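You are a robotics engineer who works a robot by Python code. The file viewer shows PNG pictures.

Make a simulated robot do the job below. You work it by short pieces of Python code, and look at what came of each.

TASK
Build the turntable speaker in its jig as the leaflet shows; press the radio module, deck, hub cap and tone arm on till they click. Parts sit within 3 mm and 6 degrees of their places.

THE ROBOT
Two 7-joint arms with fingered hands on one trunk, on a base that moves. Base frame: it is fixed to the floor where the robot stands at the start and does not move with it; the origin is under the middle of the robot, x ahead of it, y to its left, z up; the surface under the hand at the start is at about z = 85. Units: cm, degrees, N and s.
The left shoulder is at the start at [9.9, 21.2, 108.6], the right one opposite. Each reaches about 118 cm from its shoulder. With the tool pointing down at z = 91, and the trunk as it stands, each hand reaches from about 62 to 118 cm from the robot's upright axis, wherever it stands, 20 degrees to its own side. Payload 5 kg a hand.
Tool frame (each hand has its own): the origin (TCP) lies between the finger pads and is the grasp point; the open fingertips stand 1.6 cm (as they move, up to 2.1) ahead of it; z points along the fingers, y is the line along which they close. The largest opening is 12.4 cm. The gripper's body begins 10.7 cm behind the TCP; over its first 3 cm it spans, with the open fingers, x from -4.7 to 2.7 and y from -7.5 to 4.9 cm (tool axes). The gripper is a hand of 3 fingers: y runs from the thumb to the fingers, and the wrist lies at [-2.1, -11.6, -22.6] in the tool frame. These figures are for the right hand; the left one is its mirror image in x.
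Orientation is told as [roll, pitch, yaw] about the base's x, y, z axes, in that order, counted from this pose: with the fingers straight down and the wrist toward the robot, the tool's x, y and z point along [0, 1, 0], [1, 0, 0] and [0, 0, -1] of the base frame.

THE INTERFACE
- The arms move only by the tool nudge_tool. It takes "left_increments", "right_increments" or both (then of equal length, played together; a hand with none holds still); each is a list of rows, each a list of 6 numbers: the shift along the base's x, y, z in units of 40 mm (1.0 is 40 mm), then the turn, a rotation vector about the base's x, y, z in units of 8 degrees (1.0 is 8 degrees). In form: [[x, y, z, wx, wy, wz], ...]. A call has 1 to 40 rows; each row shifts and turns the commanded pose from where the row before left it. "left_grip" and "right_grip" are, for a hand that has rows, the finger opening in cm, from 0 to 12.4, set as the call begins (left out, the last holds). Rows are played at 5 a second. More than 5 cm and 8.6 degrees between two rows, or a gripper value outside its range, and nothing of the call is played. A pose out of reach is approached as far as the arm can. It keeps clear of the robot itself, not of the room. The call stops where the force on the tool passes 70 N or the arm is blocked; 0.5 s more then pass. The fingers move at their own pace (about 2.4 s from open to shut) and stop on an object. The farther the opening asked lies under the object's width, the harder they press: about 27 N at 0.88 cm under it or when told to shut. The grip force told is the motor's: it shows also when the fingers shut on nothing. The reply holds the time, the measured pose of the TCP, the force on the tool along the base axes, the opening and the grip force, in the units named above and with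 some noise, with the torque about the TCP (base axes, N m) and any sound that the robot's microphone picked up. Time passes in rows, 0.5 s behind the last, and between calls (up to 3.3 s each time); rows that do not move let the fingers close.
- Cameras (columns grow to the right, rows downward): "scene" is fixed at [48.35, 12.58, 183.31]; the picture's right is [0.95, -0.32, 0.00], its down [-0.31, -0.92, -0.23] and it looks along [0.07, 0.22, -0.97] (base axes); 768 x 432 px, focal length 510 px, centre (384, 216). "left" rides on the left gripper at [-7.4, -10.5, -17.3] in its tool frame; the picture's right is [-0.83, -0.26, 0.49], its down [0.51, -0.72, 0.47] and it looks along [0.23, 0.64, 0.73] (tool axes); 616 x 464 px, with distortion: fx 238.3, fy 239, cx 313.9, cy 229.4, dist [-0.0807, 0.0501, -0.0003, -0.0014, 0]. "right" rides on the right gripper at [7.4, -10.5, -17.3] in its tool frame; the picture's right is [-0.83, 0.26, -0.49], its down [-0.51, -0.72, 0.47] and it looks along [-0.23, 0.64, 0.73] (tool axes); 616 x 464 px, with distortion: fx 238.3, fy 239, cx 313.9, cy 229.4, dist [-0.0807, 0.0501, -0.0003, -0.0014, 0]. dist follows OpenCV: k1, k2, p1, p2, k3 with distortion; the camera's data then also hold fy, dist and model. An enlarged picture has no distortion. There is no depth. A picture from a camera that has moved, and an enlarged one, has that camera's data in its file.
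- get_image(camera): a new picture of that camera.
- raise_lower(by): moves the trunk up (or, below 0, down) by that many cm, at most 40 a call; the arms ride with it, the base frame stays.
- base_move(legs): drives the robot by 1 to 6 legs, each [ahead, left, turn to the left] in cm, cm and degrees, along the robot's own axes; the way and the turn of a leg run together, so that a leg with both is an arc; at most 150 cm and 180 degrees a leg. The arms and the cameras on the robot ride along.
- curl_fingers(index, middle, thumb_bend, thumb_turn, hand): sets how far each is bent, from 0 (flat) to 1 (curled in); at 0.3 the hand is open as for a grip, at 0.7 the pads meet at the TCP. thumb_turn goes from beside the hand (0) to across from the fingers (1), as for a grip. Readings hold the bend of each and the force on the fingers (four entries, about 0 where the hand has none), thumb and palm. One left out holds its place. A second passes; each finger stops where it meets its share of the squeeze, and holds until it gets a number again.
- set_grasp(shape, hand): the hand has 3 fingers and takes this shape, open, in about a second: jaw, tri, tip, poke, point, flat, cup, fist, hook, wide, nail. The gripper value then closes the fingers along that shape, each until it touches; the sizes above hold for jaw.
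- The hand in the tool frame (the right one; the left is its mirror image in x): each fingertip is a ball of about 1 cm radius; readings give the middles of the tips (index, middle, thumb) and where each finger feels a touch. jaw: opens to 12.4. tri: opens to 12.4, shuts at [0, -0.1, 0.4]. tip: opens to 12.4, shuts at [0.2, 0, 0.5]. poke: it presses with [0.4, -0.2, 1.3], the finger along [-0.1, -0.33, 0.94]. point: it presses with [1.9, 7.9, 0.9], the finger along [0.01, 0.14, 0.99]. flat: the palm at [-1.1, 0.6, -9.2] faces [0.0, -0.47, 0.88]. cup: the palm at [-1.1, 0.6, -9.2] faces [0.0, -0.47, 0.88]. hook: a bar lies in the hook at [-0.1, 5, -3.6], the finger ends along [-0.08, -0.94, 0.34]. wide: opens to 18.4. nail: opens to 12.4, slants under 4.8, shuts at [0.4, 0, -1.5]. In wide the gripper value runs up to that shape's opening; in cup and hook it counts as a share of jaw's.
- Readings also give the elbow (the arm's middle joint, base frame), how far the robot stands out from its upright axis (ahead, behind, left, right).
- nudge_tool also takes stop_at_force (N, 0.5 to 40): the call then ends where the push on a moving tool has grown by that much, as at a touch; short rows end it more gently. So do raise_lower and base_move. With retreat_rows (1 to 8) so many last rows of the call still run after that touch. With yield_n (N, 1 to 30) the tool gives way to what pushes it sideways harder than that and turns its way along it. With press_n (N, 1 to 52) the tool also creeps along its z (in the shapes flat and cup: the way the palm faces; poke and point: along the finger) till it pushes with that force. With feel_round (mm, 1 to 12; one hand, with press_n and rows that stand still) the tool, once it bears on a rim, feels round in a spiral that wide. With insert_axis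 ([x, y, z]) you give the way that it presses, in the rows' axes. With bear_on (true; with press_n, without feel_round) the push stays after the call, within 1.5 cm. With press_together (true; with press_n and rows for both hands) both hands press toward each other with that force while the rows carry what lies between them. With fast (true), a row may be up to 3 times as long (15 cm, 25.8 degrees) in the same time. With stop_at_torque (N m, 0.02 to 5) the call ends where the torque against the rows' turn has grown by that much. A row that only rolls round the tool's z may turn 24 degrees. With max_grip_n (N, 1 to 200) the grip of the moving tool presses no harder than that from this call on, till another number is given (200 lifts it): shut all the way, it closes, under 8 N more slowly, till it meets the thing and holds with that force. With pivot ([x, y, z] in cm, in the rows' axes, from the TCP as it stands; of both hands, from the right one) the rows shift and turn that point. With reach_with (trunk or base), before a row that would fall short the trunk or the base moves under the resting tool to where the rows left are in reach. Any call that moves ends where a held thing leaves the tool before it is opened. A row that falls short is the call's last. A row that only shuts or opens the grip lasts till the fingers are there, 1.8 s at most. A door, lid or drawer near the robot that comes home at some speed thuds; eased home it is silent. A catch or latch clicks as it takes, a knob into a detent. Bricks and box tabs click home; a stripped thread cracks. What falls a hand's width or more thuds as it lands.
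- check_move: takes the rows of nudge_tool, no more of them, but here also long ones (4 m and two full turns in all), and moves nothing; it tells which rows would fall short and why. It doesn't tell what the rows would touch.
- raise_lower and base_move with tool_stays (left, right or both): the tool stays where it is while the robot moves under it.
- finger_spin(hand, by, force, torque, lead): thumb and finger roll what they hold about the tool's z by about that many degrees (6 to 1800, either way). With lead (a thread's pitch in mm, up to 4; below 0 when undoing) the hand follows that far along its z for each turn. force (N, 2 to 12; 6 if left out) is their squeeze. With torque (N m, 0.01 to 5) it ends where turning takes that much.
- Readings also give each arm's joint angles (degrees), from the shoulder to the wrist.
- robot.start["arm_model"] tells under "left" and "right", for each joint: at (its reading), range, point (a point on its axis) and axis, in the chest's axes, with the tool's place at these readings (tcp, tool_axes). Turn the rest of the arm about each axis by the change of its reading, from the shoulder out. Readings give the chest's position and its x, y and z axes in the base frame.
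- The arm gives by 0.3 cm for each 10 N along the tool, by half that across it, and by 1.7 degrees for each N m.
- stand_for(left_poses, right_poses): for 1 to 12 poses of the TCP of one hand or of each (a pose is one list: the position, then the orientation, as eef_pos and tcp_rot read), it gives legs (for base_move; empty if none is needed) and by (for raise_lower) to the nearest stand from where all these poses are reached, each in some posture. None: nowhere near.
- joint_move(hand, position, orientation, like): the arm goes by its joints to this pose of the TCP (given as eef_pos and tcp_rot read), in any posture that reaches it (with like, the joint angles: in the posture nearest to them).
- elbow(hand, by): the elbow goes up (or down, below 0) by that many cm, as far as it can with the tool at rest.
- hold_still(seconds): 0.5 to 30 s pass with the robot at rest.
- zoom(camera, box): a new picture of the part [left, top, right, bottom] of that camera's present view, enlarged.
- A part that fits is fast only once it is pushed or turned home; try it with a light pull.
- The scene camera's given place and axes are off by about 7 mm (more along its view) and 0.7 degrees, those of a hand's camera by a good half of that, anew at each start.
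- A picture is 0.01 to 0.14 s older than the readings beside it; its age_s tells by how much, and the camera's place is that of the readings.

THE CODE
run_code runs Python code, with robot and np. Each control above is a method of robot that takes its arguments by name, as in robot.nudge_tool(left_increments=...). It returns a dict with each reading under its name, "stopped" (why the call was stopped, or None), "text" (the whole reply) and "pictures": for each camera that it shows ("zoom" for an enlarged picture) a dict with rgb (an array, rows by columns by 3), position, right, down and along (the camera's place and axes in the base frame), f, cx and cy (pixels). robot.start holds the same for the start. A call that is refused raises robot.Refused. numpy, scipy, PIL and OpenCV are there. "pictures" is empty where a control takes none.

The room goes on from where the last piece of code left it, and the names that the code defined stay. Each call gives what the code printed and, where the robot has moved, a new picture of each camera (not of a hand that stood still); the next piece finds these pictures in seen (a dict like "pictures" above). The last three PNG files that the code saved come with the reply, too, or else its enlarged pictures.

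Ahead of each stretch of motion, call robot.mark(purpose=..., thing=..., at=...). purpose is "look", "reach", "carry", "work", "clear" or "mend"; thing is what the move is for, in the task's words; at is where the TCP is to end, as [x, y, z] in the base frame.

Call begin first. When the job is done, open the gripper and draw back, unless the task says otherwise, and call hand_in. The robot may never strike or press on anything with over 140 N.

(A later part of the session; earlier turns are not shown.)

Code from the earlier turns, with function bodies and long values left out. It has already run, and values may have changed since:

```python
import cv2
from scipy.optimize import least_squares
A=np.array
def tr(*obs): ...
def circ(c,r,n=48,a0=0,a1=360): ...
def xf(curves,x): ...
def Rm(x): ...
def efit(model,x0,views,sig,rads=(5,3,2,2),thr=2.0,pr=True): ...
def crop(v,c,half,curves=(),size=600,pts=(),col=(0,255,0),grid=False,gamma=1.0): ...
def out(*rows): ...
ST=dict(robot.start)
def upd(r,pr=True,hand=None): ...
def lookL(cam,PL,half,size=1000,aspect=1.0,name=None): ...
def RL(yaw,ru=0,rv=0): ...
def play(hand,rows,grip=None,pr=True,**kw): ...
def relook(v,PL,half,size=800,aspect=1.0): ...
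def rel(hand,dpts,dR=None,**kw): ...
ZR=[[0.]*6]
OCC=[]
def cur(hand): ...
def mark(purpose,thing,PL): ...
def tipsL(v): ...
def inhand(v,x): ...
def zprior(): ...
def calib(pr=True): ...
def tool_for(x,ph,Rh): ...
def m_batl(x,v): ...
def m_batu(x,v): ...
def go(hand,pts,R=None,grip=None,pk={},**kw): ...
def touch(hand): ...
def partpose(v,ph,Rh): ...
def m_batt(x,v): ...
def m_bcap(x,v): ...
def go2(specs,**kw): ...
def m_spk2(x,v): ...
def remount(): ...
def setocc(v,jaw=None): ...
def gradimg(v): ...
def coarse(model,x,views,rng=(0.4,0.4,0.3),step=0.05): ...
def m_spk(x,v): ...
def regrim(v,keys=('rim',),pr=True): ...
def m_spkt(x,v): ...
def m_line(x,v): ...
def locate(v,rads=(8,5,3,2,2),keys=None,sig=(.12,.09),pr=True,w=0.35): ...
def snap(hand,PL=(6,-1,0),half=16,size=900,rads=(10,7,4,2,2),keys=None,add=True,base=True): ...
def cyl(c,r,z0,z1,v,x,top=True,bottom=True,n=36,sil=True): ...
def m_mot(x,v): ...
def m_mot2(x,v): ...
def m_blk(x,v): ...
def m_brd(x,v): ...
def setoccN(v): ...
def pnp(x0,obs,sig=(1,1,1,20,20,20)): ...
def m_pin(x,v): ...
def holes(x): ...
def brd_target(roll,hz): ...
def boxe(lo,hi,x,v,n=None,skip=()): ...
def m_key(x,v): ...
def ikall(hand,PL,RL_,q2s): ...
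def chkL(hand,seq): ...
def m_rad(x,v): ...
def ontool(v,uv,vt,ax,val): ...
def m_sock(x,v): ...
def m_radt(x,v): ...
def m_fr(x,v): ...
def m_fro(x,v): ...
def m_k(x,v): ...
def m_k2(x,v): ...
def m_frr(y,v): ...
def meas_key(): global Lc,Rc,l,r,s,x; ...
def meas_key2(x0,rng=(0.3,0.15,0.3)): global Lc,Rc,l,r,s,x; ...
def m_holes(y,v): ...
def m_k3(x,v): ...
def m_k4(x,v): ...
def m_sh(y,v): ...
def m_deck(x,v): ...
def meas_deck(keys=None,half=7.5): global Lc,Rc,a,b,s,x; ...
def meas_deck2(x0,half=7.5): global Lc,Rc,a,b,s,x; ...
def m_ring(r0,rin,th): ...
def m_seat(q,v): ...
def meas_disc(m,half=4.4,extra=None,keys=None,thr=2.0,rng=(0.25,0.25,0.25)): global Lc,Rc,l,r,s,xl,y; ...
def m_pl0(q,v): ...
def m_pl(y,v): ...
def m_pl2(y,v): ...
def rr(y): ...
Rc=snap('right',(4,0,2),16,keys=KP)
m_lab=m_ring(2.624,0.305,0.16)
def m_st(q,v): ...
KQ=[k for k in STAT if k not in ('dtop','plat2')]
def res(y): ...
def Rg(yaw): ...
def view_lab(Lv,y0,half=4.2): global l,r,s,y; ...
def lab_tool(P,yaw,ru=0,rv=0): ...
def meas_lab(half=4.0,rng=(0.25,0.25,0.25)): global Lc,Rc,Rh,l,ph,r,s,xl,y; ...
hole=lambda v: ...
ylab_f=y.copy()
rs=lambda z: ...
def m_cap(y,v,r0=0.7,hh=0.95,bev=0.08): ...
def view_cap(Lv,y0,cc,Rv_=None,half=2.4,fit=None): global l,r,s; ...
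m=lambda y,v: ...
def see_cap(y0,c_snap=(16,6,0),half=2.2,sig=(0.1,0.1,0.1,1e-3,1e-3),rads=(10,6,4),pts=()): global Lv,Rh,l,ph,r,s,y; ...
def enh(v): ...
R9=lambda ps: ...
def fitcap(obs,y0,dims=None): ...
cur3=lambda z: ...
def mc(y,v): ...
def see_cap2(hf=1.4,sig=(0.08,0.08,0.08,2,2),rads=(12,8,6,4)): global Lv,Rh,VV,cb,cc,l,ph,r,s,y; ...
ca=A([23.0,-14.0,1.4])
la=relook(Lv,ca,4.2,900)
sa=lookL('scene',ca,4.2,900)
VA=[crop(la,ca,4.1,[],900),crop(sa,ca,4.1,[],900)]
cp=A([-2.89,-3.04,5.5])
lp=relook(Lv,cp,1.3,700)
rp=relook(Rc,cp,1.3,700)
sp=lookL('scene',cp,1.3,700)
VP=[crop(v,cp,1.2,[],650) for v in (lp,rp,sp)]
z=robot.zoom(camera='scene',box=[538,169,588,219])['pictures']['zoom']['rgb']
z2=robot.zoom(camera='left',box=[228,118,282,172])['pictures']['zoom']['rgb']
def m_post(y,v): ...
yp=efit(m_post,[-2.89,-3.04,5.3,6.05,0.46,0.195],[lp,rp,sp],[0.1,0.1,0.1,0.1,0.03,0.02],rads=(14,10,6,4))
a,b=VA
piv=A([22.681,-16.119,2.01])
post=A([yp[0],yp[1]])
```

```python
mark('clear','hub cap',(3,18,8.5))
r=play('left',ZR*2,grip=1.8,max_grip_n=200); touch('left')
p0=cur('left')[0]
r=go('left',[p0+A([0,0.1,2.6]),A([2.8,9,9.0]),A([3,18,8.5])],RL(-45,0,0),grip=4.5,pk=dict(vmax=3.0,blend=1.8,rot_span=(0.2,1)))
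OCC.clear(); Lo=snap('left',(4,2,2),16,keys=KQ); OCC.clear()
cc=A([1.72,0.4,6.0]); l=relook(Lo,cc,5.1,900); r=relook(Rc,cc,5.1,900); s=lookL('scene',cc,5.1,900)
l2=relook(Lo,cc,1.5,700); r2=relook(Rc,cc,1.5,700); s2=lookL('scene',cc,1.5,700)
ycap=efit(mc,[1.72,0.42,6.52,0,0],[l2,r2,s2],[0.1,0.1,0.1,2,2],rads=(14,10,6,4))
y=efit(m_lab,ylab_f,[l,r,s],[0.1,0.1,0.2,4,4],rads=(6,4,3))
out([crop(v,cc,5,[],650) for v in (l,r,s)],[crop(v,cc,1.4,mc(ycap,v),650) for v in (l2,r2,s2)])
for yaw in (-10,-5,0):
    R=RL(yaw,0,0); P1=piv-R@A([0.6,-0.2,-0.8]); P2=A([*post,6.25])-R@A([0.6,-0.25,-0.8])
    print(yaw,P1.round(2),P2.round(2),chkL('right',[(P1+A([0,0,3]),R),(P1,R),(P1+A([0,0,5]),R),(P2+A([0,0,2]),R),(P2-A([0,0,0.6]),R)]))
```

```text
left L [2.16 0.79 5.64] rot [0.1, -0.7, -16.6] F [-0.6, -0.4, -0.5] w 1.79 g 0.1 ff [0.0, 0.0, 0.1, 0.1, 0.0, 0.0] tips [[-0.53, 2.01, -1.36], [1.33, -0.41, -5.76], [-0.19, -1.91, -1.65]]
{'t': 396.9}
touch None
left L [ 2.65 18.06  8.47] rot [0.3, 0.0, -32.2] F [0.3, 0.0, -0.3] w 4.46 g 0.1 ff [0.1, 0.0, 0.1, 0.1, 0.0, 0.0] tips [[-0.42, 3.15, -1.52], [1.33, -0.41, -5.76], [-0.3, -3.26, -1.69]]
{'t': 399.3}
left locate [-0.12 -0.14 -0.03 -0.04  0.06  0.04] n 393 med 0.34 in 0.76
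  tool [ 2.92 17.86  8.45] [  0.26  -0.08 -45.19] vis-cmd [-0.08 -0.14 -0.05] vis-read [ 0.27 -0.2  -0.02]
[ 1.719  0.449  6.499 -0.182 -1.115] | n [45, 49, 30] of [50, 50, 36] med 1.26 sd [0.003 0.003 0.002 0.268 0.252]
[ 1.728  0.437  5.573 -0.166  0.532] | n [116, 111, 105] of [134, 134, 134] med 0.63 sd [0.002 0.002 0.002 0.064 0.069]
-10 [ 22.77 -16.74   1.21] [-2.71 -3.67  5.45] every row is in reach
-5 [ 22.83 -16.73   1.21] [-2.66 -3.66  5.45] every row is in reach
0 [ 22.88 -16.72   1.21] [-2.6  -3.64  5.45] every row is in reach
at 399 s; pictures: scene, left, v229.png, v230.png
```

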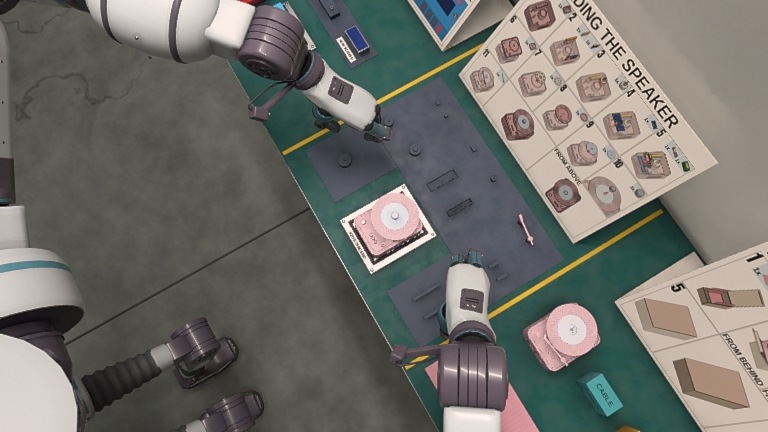

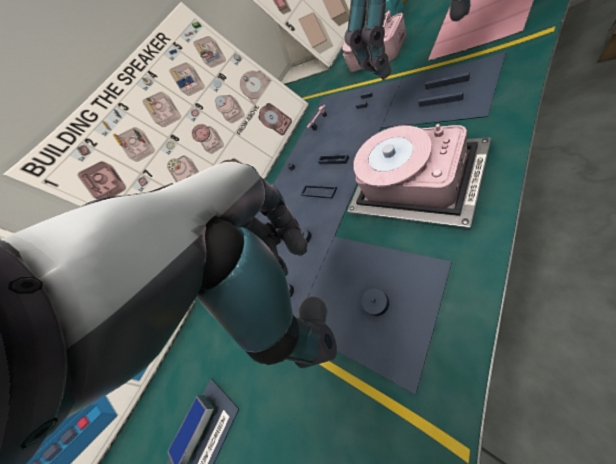

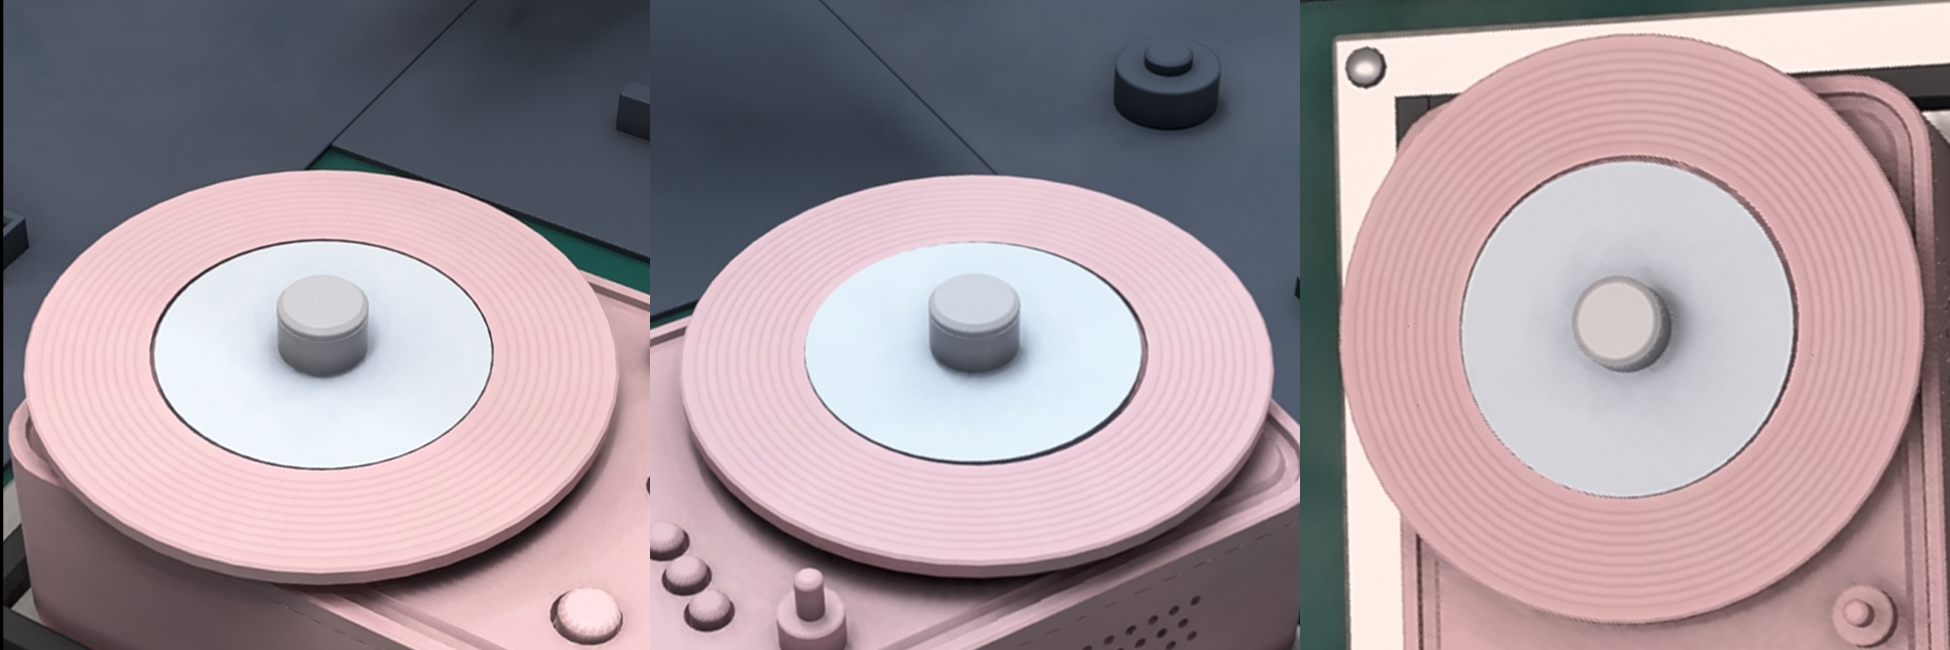

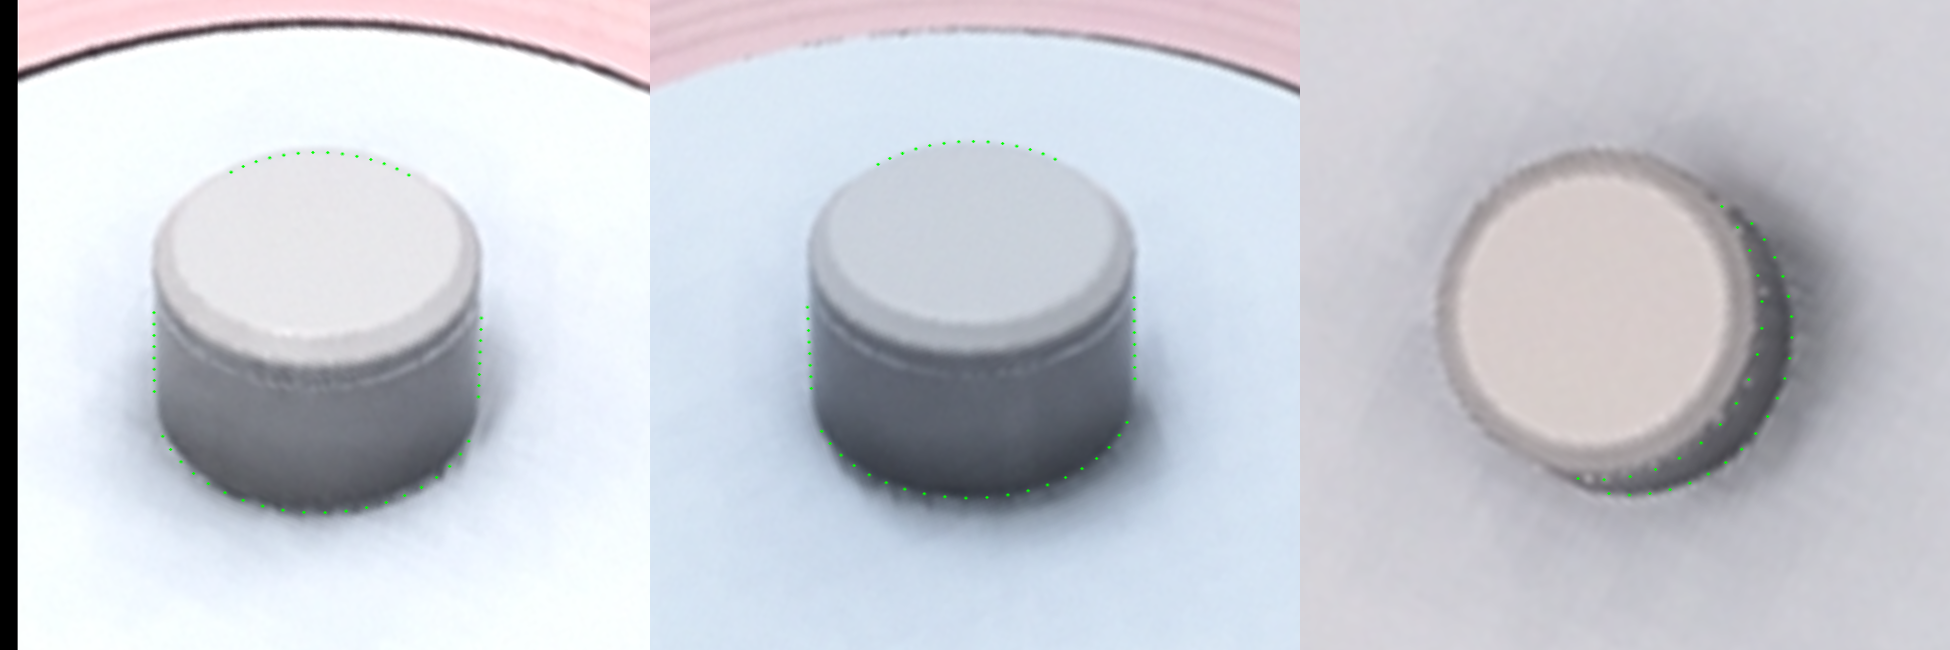

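```python
Rta=RL(-10,0,0); Pta=piv-Rta@A([0.6,-0.2,-0.8])
mark('reach','tone arm',Pta)
r=upd(robot.set_grasp(shape='nail',hand='right'),hand='right')
r=go('right',[A([13,-17.5,7.6]),Pta+A([-0.8,0,3.8]),Pta+A([0,0,1.3])],Rta,grip=1.4,pk=dict(vmax=2.4,wmax=6.5,blend=2.5,rot_span=(0,0.85)),max_grip_n=200)
OCC.clear(); Rv1=snap('right',(16,-6,0),16,keys=KQ); OCC.clear(); Lo=snap('left',(8,-4,2),16,keys=KQ); setoccN(Rv1)
ca=A([23.0,-14.0,1.6]); ra=relook(Rv1,ca,3.8,900); sa2=lookL('scene',ca,3.8,900); lo=relook(Lo,ca,3.8,900)
VB=[crop(v,ca,3.7,[],900,pts=[tipsL(Rv1)[0],tipsL(Rv1)[2]]) for v in (ra,sa2,lo)]
out(VB[:2],VB[2:]); print('pivot in tool',Rv1['tR'].T@(piv-Rv1['tp']))
```

```text
right L [  2.95 -17.93   8.  ] rot [0.0, 0.1, 58.2] F [1.7, -0.1, 0.6] w 11.7 g 0.1 ff [0.0, 0.1, 0.1, 0.0, 0.0, 0.1] tips [[-0.04, 7.12, 0.23], [-1.25, -0.42, -5.09], [0.03, -7.19, 0.21]]
{'t': 400.2}
right L [ 22.73 -16.8    2.47] rot [0.1, -0.1, 3.1] F [-1.3, 0.6, -0.2] w 1.41 g 0.1 ff [0.1, 0.1, 0.0, 0.0, 0.0, 0.0] tips [[0.52, 1.76, -1.39], [-1.34, -0.41, -5.68], [0.31, -1.83, -1.55]]
{'t': 403.5}
right locate [-0.17  0.11  0.04  0.03  0.1  -0.07] n 136 med 0.27 in 0.93
  tool [ 22.66 -16.65   2.56] [ 0.05  0.06 -9.95] vis-cmd [-0.12  0.1   0.05] vis-read [-0.07  0.15  0.09]
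left locate [ 0.03 -0.17 -0.02  0.03  0.05  0.11] n 307 med 0.48 in 0.73
  tool [ 3.08 17.84  8.46] [  0.27   0.07 -45.06] vis-cmd [ 0.16 -0.02  0.01] vis-read [ 0.42 -0.19 -0.01]
pivot in tool [ 0.525 -0.069  0.546]
at 404 s; pictures: scene, right, v231.png, v232.png
```

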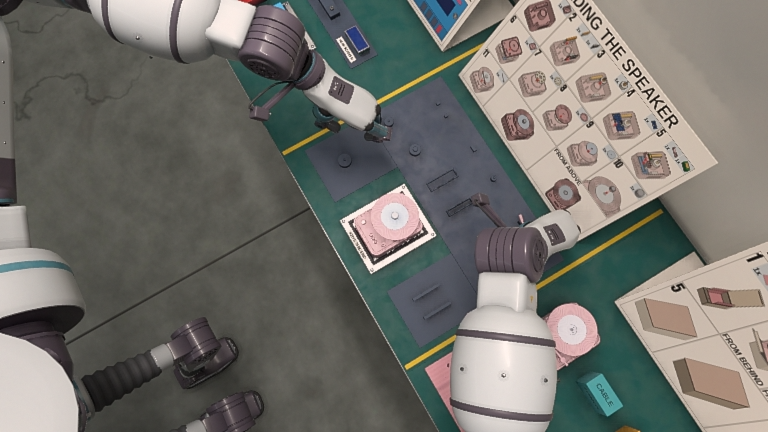

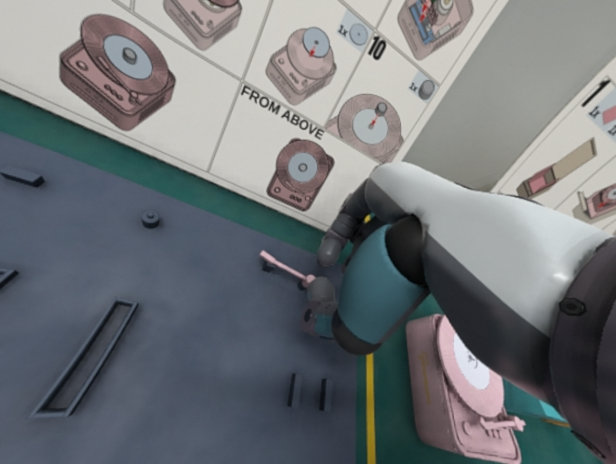

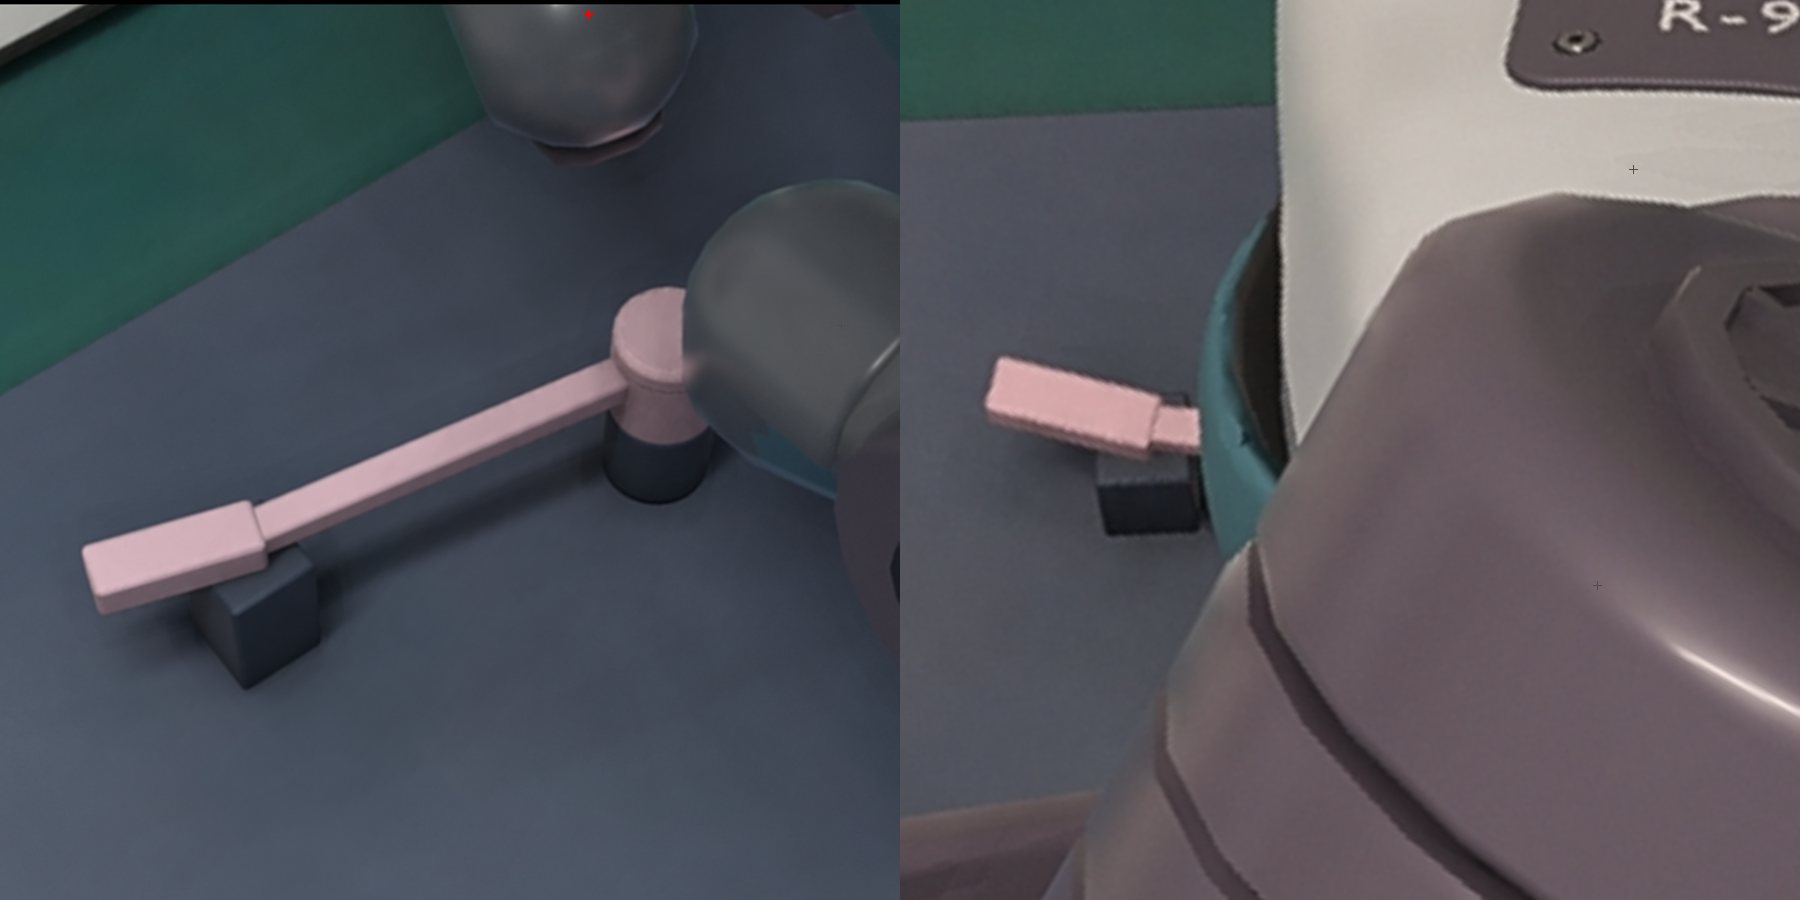

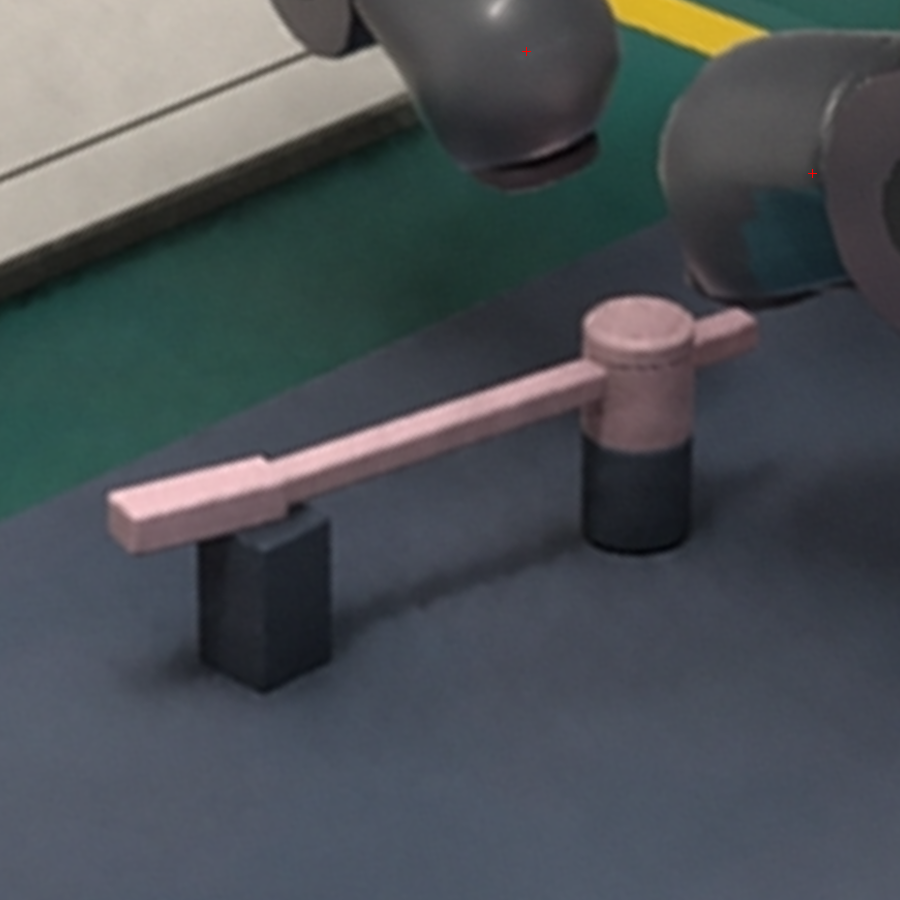

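```python
TA=dict(r=0.47,H=0.92,a1=8.9,L1=3.75,w1=0.29,t1=-0.25,b1=-0.5,a2=18.0,L2=1.36,w2=0.39,t2=-0.2,b2=-0.53,Lt=1.17)
def bar(p0,ang,L,w,top,bot,cam,s0=0.05,ends=(False,True),n=12):
    d=A([np.sin(np.radians(ang)),np.cos(np.radians(ang)),0]); e=A([d[1],-d[0],0]); z=A([0,0,1.]); p0=A(p0,float)
    sd=np.sign((cam-p0)@e); vis=abs((cam-p0)@e)>0.12*np.linalg.norm(cam-p0)
    ln=lambda q0,q1,n:A([q0+(q1-q0)*t for t in np.linspace(0,1,n)])
    a,b=p0+d*s0,p0+d*(L-0.06)
    o=[ln(a-sd*e*w/2+z*top,b-sd*e*w/2+z*top,n)]
    o.append(ln(a+sd*e*w/2+z*bot,b+sd*e*w/2+z*bot,n) if vis else ln(a+sd*e*w/2+z*top,b+sd*e*w/2+z*top,n))
    if ends[1]:
        q=p0+d*L; hh=bot if (cam-q)@d>0 else top
        o.append(ln(q-e*(w/2-0.06)+z*hh,q+e*(w/2-0.06)+z*hh,5))
    return o
def m_ta(x,v,T_=None):
    t=T_ or TA; R=Rm(x); cam=R.T@(v['p']-A(x[:3])); az=np.degrees(np.arctan2(cam[1],cam[0])); el=cam[2]/np.linalg.norm(cam); r0=t['r']
    o=[circ([0,0,-0.03],r0-0.04,12,az+125,az+235),circ([0,0,-t['H']],r0,14,az-65,az+65)]
    if el<0.9:
        for a in (az-89,az+89):
            p=A([np.cos(np.radians(a)),np.sin(np.radians(a)),0])*r0; o.append(A([p+A([0,0,-s_]) for s_ in np.linspace(0.5,t['H']-0.05,6)]))
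    o+=bar([0,0,0],t['a1'],t['L1'],t['w1'],t['t1'],t['b1'],cam,s0=0.9,ends=(False,False),n=16)
    j=A([np.sin(np.radians(t['a1'])),np.cos(np.radians(t['a1'])),0])*t['L1']
    o+=bar(j,t['a2'],t['L2'],t['w2'],t['t2'],t['b2'],cam,n=8)
    o+=bar([0,0,0],t['a1']+180,t['Lt'],t['w1'],t['t1'],t['b1'],cam,s0=0.65,n=4)
    return xf(o,x)
ks=list(TA); OCC.clear()
m=lambda y,v:m_ta([*y[:3],0,0,0],v,dict(zip(ks,y[3:])))
sg=[0.05,0.05,0.03]+[0.02,0.05,1,0.05,0.02,0.03,0.03,2,0.05,0.02,0.03,0.03,0.05]
yy=efit(m,[*piv,*TA.values()],[la,sa],sg,rads=(6,4,3,3)); TA=dict(zip(ks,yy[3:])); piv=yy[:3].copy(); print(TA)
xta=A([*piv,0,0,0]); setoccN(Rv1)
xr=efit(m_ta,xta,[ra],[0.15,0.15,0.02,0.2,0.01,0.01],rads=(12,8,5,3)); print('right view offset',xr[:3]-piv)
out([crop(la,ca,3.7,m_ta(xta,la),650),crop(sa,ca,3.7,m_ta(xta,sa),650),crop(ra,ca,3.7,m_ta(xr,ra),650)])
print('pivot in tool',inhand(Rv1,xr)[0])
zz=robot.zoom(camera='right',box=[255,128,345,218])['pictures']['zoom']; out([cv2.resize(zz['rgb'],None,fx=2,fy=2,interpolation=cv2.INTER_CUBIC)])
```

```text
[ 22.666 -16.13    2.078   0.468   1.05    9.523   3.777   0.224  -0.29   -0.573  17.447   1.368   0.351  -0.239  -0.647   1.15 ] | n [101, 86] of [104, 92] med 0.28 sd [0.003 0.003 0.004 0.003 0.007 0.061 0.037 0.005 0.006 0.006 0.322 0.037 0.008 0.007 0.009 0.005]
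{'r': np.float64(0.4680160152756365), 'H': np.float64(1.0504242147142975), 'a1': np.float64(9.522801583634793), 'L1': np.float64(3.77730512663845), 'w1': np.float64(0.22399601355941157), 't1': np.float64(-0.29011906159668444), 'b1': np.float64(-0.5729046336495753), 'a2': np.float64(17.446723600765836), 'L2': np.float64(1.3678057943912254), 'w2': np.float64(0.3510601740904709), 't2': np.float64(-0.23893655321960688), 'b2': np.float64(-0.6469907365862918), 'Lt': np.float64(1.1498773684635455)}
[ 22.639 -15.988   2.084  -1.408   0.      0.   ] | n [61] of [104] med 0.61 sd [0.01  0.007 0.019 0.078 0.014 0.014]
right view offset [-0.027  0.142  0.006]
pivot in tool [ 0.647 -0.133  0.472]
at 404 s; pictures: v233.png, v234.png
```

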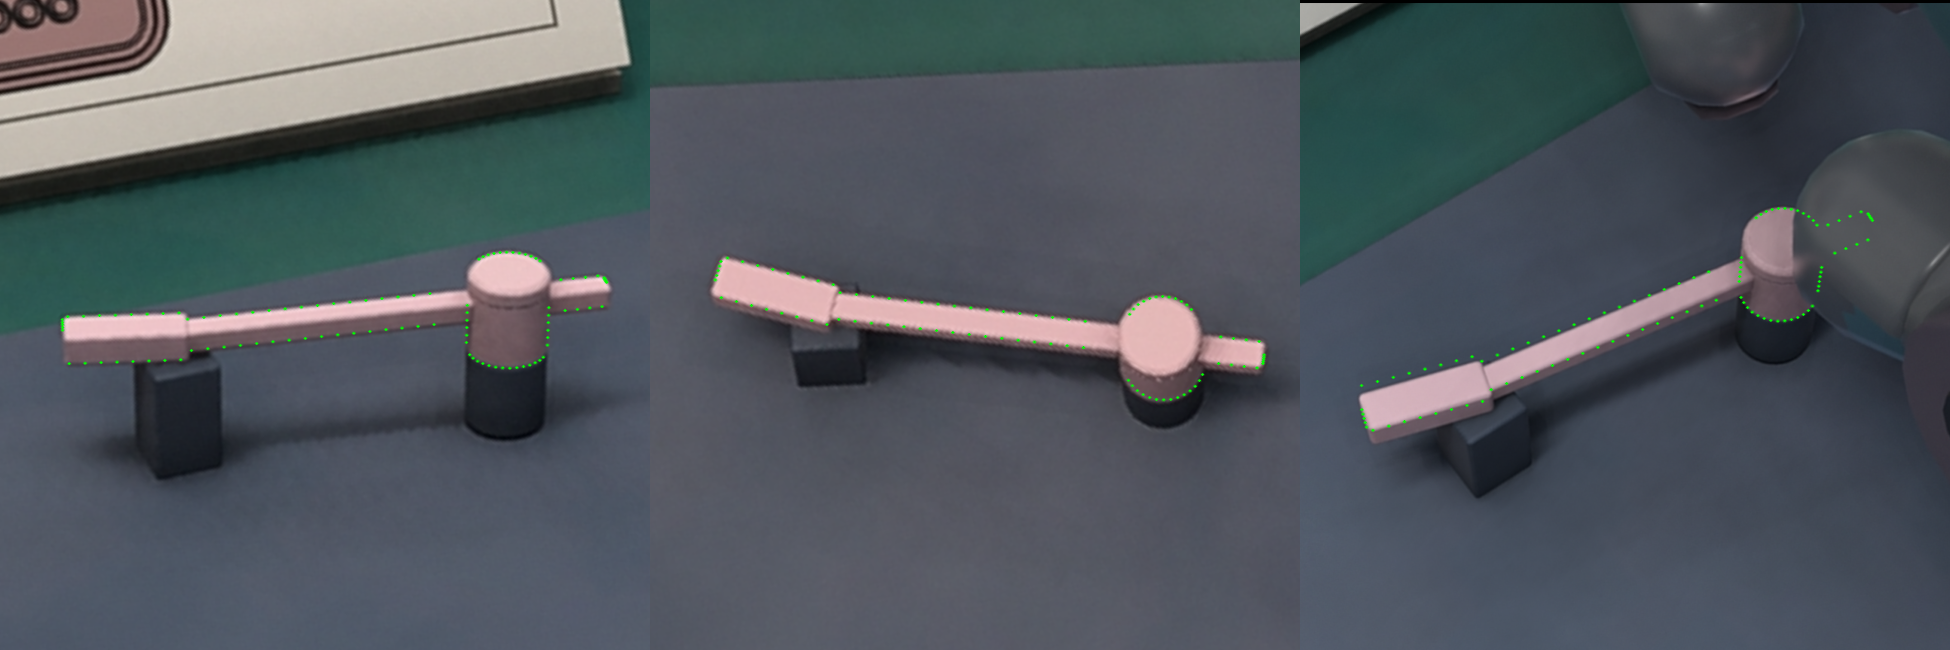

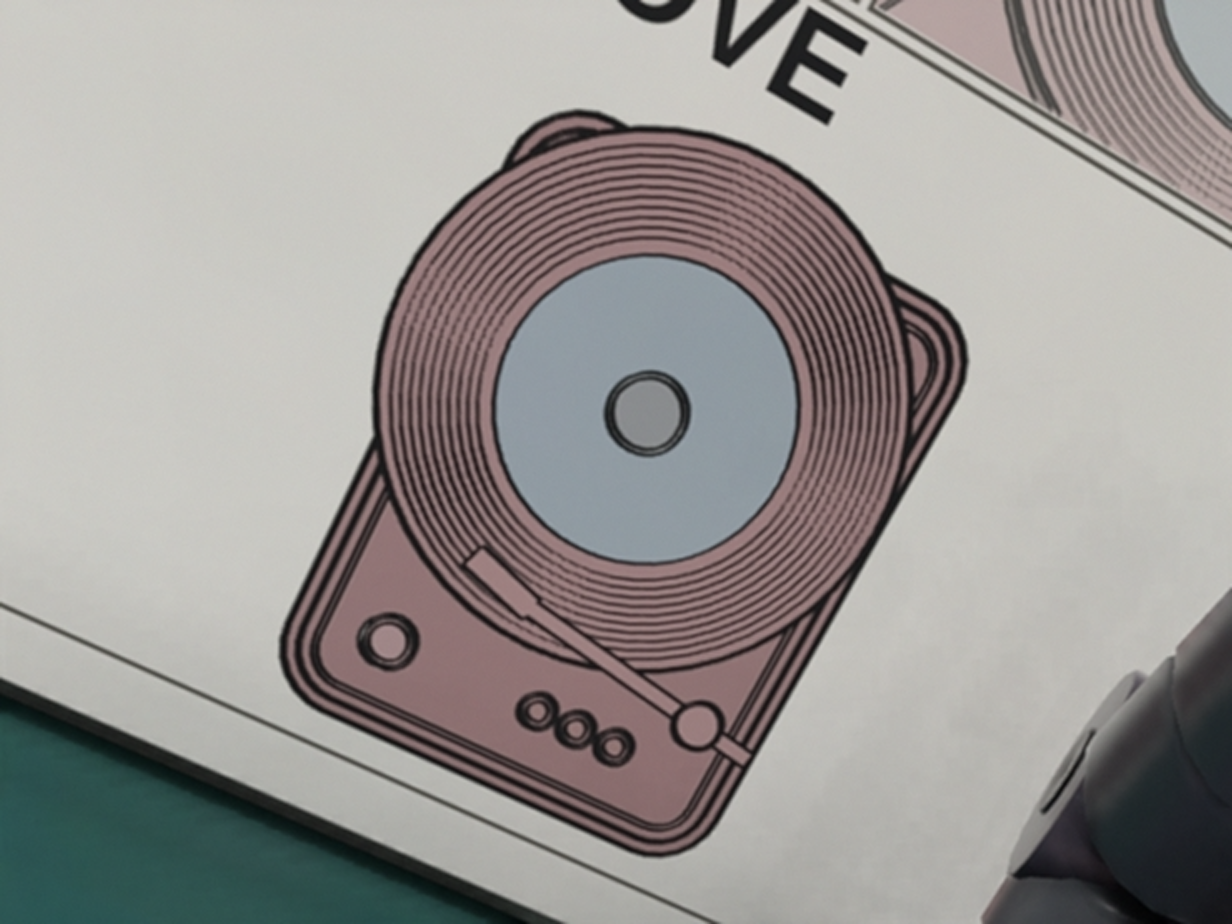

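```python
def Hm(h,p):
    p=(A(p,float)-[650,500])/60; q=np.c_[p,np.ones(len(p))]@np.r_[h,1].reshape(3,3).T; return q[:,:2]/q[:,2:]
lab_pts=[(495,412),(800,405),(647,254),(645,563),(540,302),(757,300),(757,515),(537,520)]
near=[(320,712),(480,782),(630,848)]; lft=[(290,615),(335,522),(372,447)]; rgt=[(722,815),(800,660),(955,400)]
def res(h):
    hub=Hm(h,[(647,413)])[0]; o=list((hub-[1.72,0.42])*3); o+=list(np.linalg.norm(Hm(h,lab_pts)-hub,axis=1)-2.65)
    for pts,k in ((near,0),(lft,1),(rgt,1)): q=Hm(h,pts)[:,k]; o+=list(q-q.mean())
    return A(o)
h=least_squares(res,[0.45,-0.9,0.3,-0.9,-0.45,-0.3,0,0]); print(np.abs(h.fun).max()); h=h.x
P=Hm(h,[(697,725),(475,557),(534,608),(748,759),(388,641),(576,729)]); print(P.round(2))
for k in (1,2,3): d=P[k]-P[0]; print(np.degrees(np.arctan2(d[0],d[1])).round(1),np.linalg.norm(d).round(2))
print(Hm(h,near)[:,0],Hm(h,lft)[:,1],Hm(h,rgt)[:,1])
# pink mask view for clean silhouettes
def pinkv(v):
    w=dict(v); w.pop('sm',None); im=v['rgb'].astype(np.float32); g=np.clip((im[...,0]-im[...,2]*0.5-im[...,1]*0.5)*5+40,0,255); g=np.maximum(g,0)
    w['rgb']=np.dstack([g]*3).astype(np.uint8); return w
rak=pinkv(ra)
xr=efit(m_ta,[piv[0]-0.03,piv[1]+0.1,piv[2],0,0,0],[rak],[0.15,0.15,0.02,0.1,0.01,0.01],rads=(16,12,8,5,3)); print('offset',xr[:3]-piv,'in tool',inhand(Rv1,xr)[0])
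out([crop(ra,ca,3.7,m_ta(xr,ra),900),crop(rak,ca,3.7,m_ta(xr,ra),900)])
```

```text
0.09796543140462166
[[-2.92 -3.05]
 [-1.85  1.96]
 [-2.23  0.61]
 [-3.1  -4.21]
 [-3.89  2.68]
 [-3.93 -1.09]]
12.1 5.13
10.7 3.73
-171.3 1.18
[-5.618 -5.601 -5.591] [4.428 4.418 4.399] [-4.308 -4.154 -4.293]
[ 22.688 -16.139   2.074  -0.327   0.     -0.   ] | n [28] of [104] med 0.41 sd [0.016 0.015 0.029 0.128 0.014 0.014]
offset [ 0.022 -0.009 -0.004] in tool [ 0.507 -0.058  0.482]
at 404 s; pictures: v235.png
```

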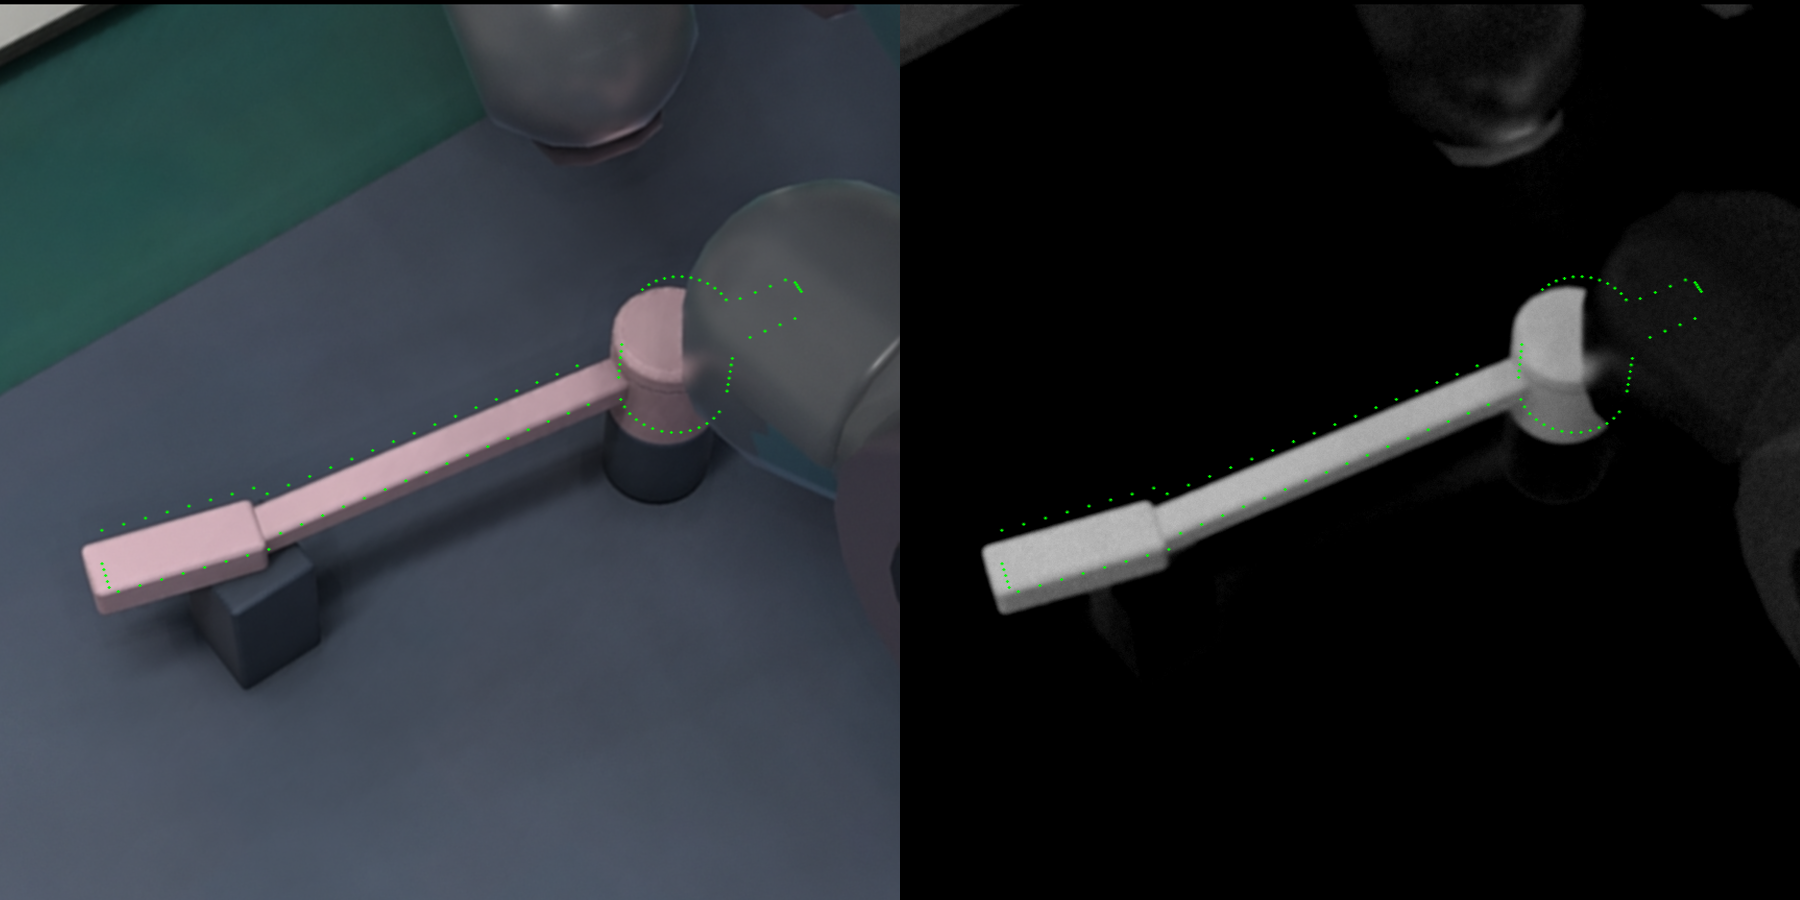

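```python
x0=coarse(m_ta,xta,[ra],(0.3,0.3,0.0),0.02); print(x0)
xr=efit(m_ta,x0,[ra],[0.1,0.1,0.03,0.3,0.01,0.01],rads=(6,5,3)); print('offset',xr[:3]-piv,'in tool',inhand(Rv1,xr)[0])
x1=coarse(m_ta,xta,[lo],(0.4,0.4,0.0),0.02); xlo=efit(m_ta,x1,[lo],[0.1,0.1,0.03,0.3,0.01,0.01],rads=(6,5,3)); print('left offset',xlo[:3]-piv)
# joint fit with the hand view free to shift
def mj(y,v):
    off=A(y[16:19]) if v is ra else (A(y[19:22]) if v is lo else 0)
    return m_ta([*(A(y[:3])+off),0,0,0],v,dict(zip(ks,y[3:16])))
OCC.clear(); setoccN(Rv1); occ=list(OCC); OCC.clear()
yy=efit(mj,[*piv,*TA.values(),*(xr[:3]-piv),*(xlo[:3]-piv)],[la,sa,ra,lo],sg+[0.1,0.1,0.06,0.2,0.2,0.06],rads=(5,4,3,3)); TA=dict(zip(ks,yy[3:16])); piv=yy[:3].copy(); xta=A([*piv,0,0,0])
xr=A([*(piv+yy[16:19]),0,0,0]); print('in tool',inhand(Rv1,xr)[0])
out([crop(ra,ca,3.7,mj(yy,ra),900),crop(lo,ca,3.7,mj(yy,lo),900)])
```

```text
[ 22.666 -15.99    2.078   0.      0.      0.   ]
[ 22.645 -15.977   2.105  -0.1     0.      0.001] | n [53] of [104] med 0.33 sd [0.014 0.008 0.023 0.071 0.014 0.014]
offset [-0.021  0.153  0.027] in tool [ 0.659 -0.129  0.452]
[ 22.971 -16.262   2.042   0.113   0.004  -0.001] | n [98] of [104] med 0.59 sd [0.051 0.055 0.038 0.087 0.016 0.014]
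left offset [ 0.305 -0.131 -0.036]
[ 22.661 -16.122   2.082   0.475   1.048   9.634   3.778   0.227  -0.29   -0.576  17.537   1.358   0.354  -0.245  -0.654   1.154  -0.043   0.163   0.071
   0.384  -0.215  -0.096] | n [101, 91, 53, 99] of [104, 92, 104, 104] med 0.4 sd [0.003 0.004 0.004 0.003 0.007 0.061 0.033 0.005 0.005 0.005 0.256 0.033 0.007 0.006 0.007 0.005 0.018 0.011 0.034 0.053 0.056 0.039]
in tool [ 0.672 -0.158  0.404]
at 404 s; pictures: v236.png
```

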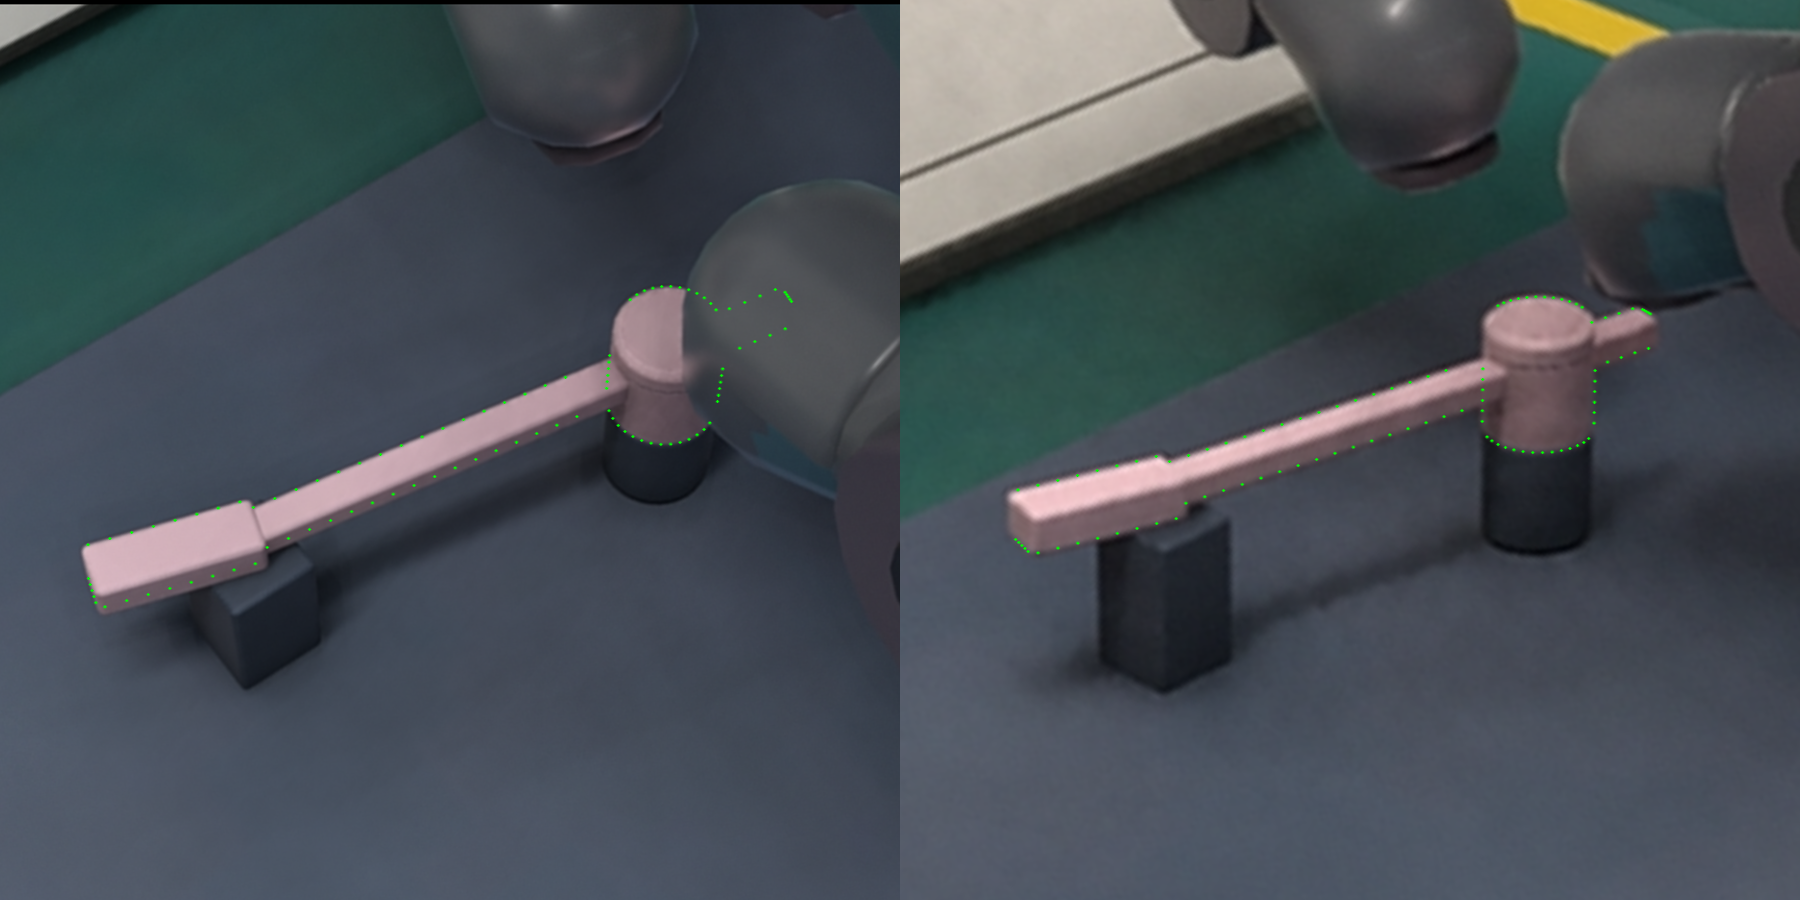

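```python
d=Rv1['tR']@(A([0.66,-0.145,0.43])-A([0.6,-0.19,-0.8]))
r=play('right',rel('right',[d],vmax=0.45,minrows=4),stop_at_force=3); touch('right')
Lo['p']=Lo['p']-yy[19:22]   # the tone arm as its landmark
def see_ta0():
    global Rv,ra,lo,xr
    OCC.clear(); Rv=snap('right',(18,-10,0),18,keys=KQ); setoccN(Rv)
    ra=relook(Rv,ca,3.8,900); lo=relook(Lo,ca,3.8,900)
    x0=coarse(m_ta,xta,[ra],(0.3,0.3,0.0),0.02); xr=efit(m_ta,x0,[ra],[0.1,0.1,0.03,0.5,0.01,0.01],rads=(6,5,3)); print('offset',xr[:3]-piv,'in tool',inhand(Rv,xr)[0])
    cpv=piv+A([0,0,0.2]); a=relook(Rv,cpv,2,700); b=relook(Lo,cpv,2,700); tt=[t-(xr[:3]-piv) for t in tipsL(Rv)]
    out([crop(a,cpv,1.9,m_ta(xr,a),800,gamma=0.8),crop(b,cpv,1.9,m_ta(xta,b),800,pts=[tt[0],tt[2]],gamma=0.8)])
see_ta0()
```

```text
right L [ 22.68 -16.7    1.21] rot [0.2, -0.1, 3.1] F [0.3, -0.3, 0.1] w 1.41 g 0.0 ff [0.0, 0.0, 0.0, 0.0, 0.0, 0.1] tips [[0.52, 1.76, -1.39], [-1.34, -0.41, -5.68], [0.31, -1.83, -1.55]]
{'t': 404.7}
touch None
right locate [-0.26  0.26  0.29  0.07  0.01 -0.03] n 153 med 0.22 in 0.86
  tool [ 22.5  -16.65   1.4 ] [ 0.16 -0.06 -9.93] vis-cmd [-0.22 -0.05  0.07] vis-read [-0.18  0.05  0.19]
[ 22.485 -15.979   2.264  -0.066  -0.      0.   ] | n [53] of [104] med 0.19 sd [0.013 0.008 0.02  0.067 0.014 0.014]
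offset [-0.176  0.144  0.182] in tool [ 0.661 -0.126 -0.866]
at 405 s; pictures: scene, right, v237.png
```

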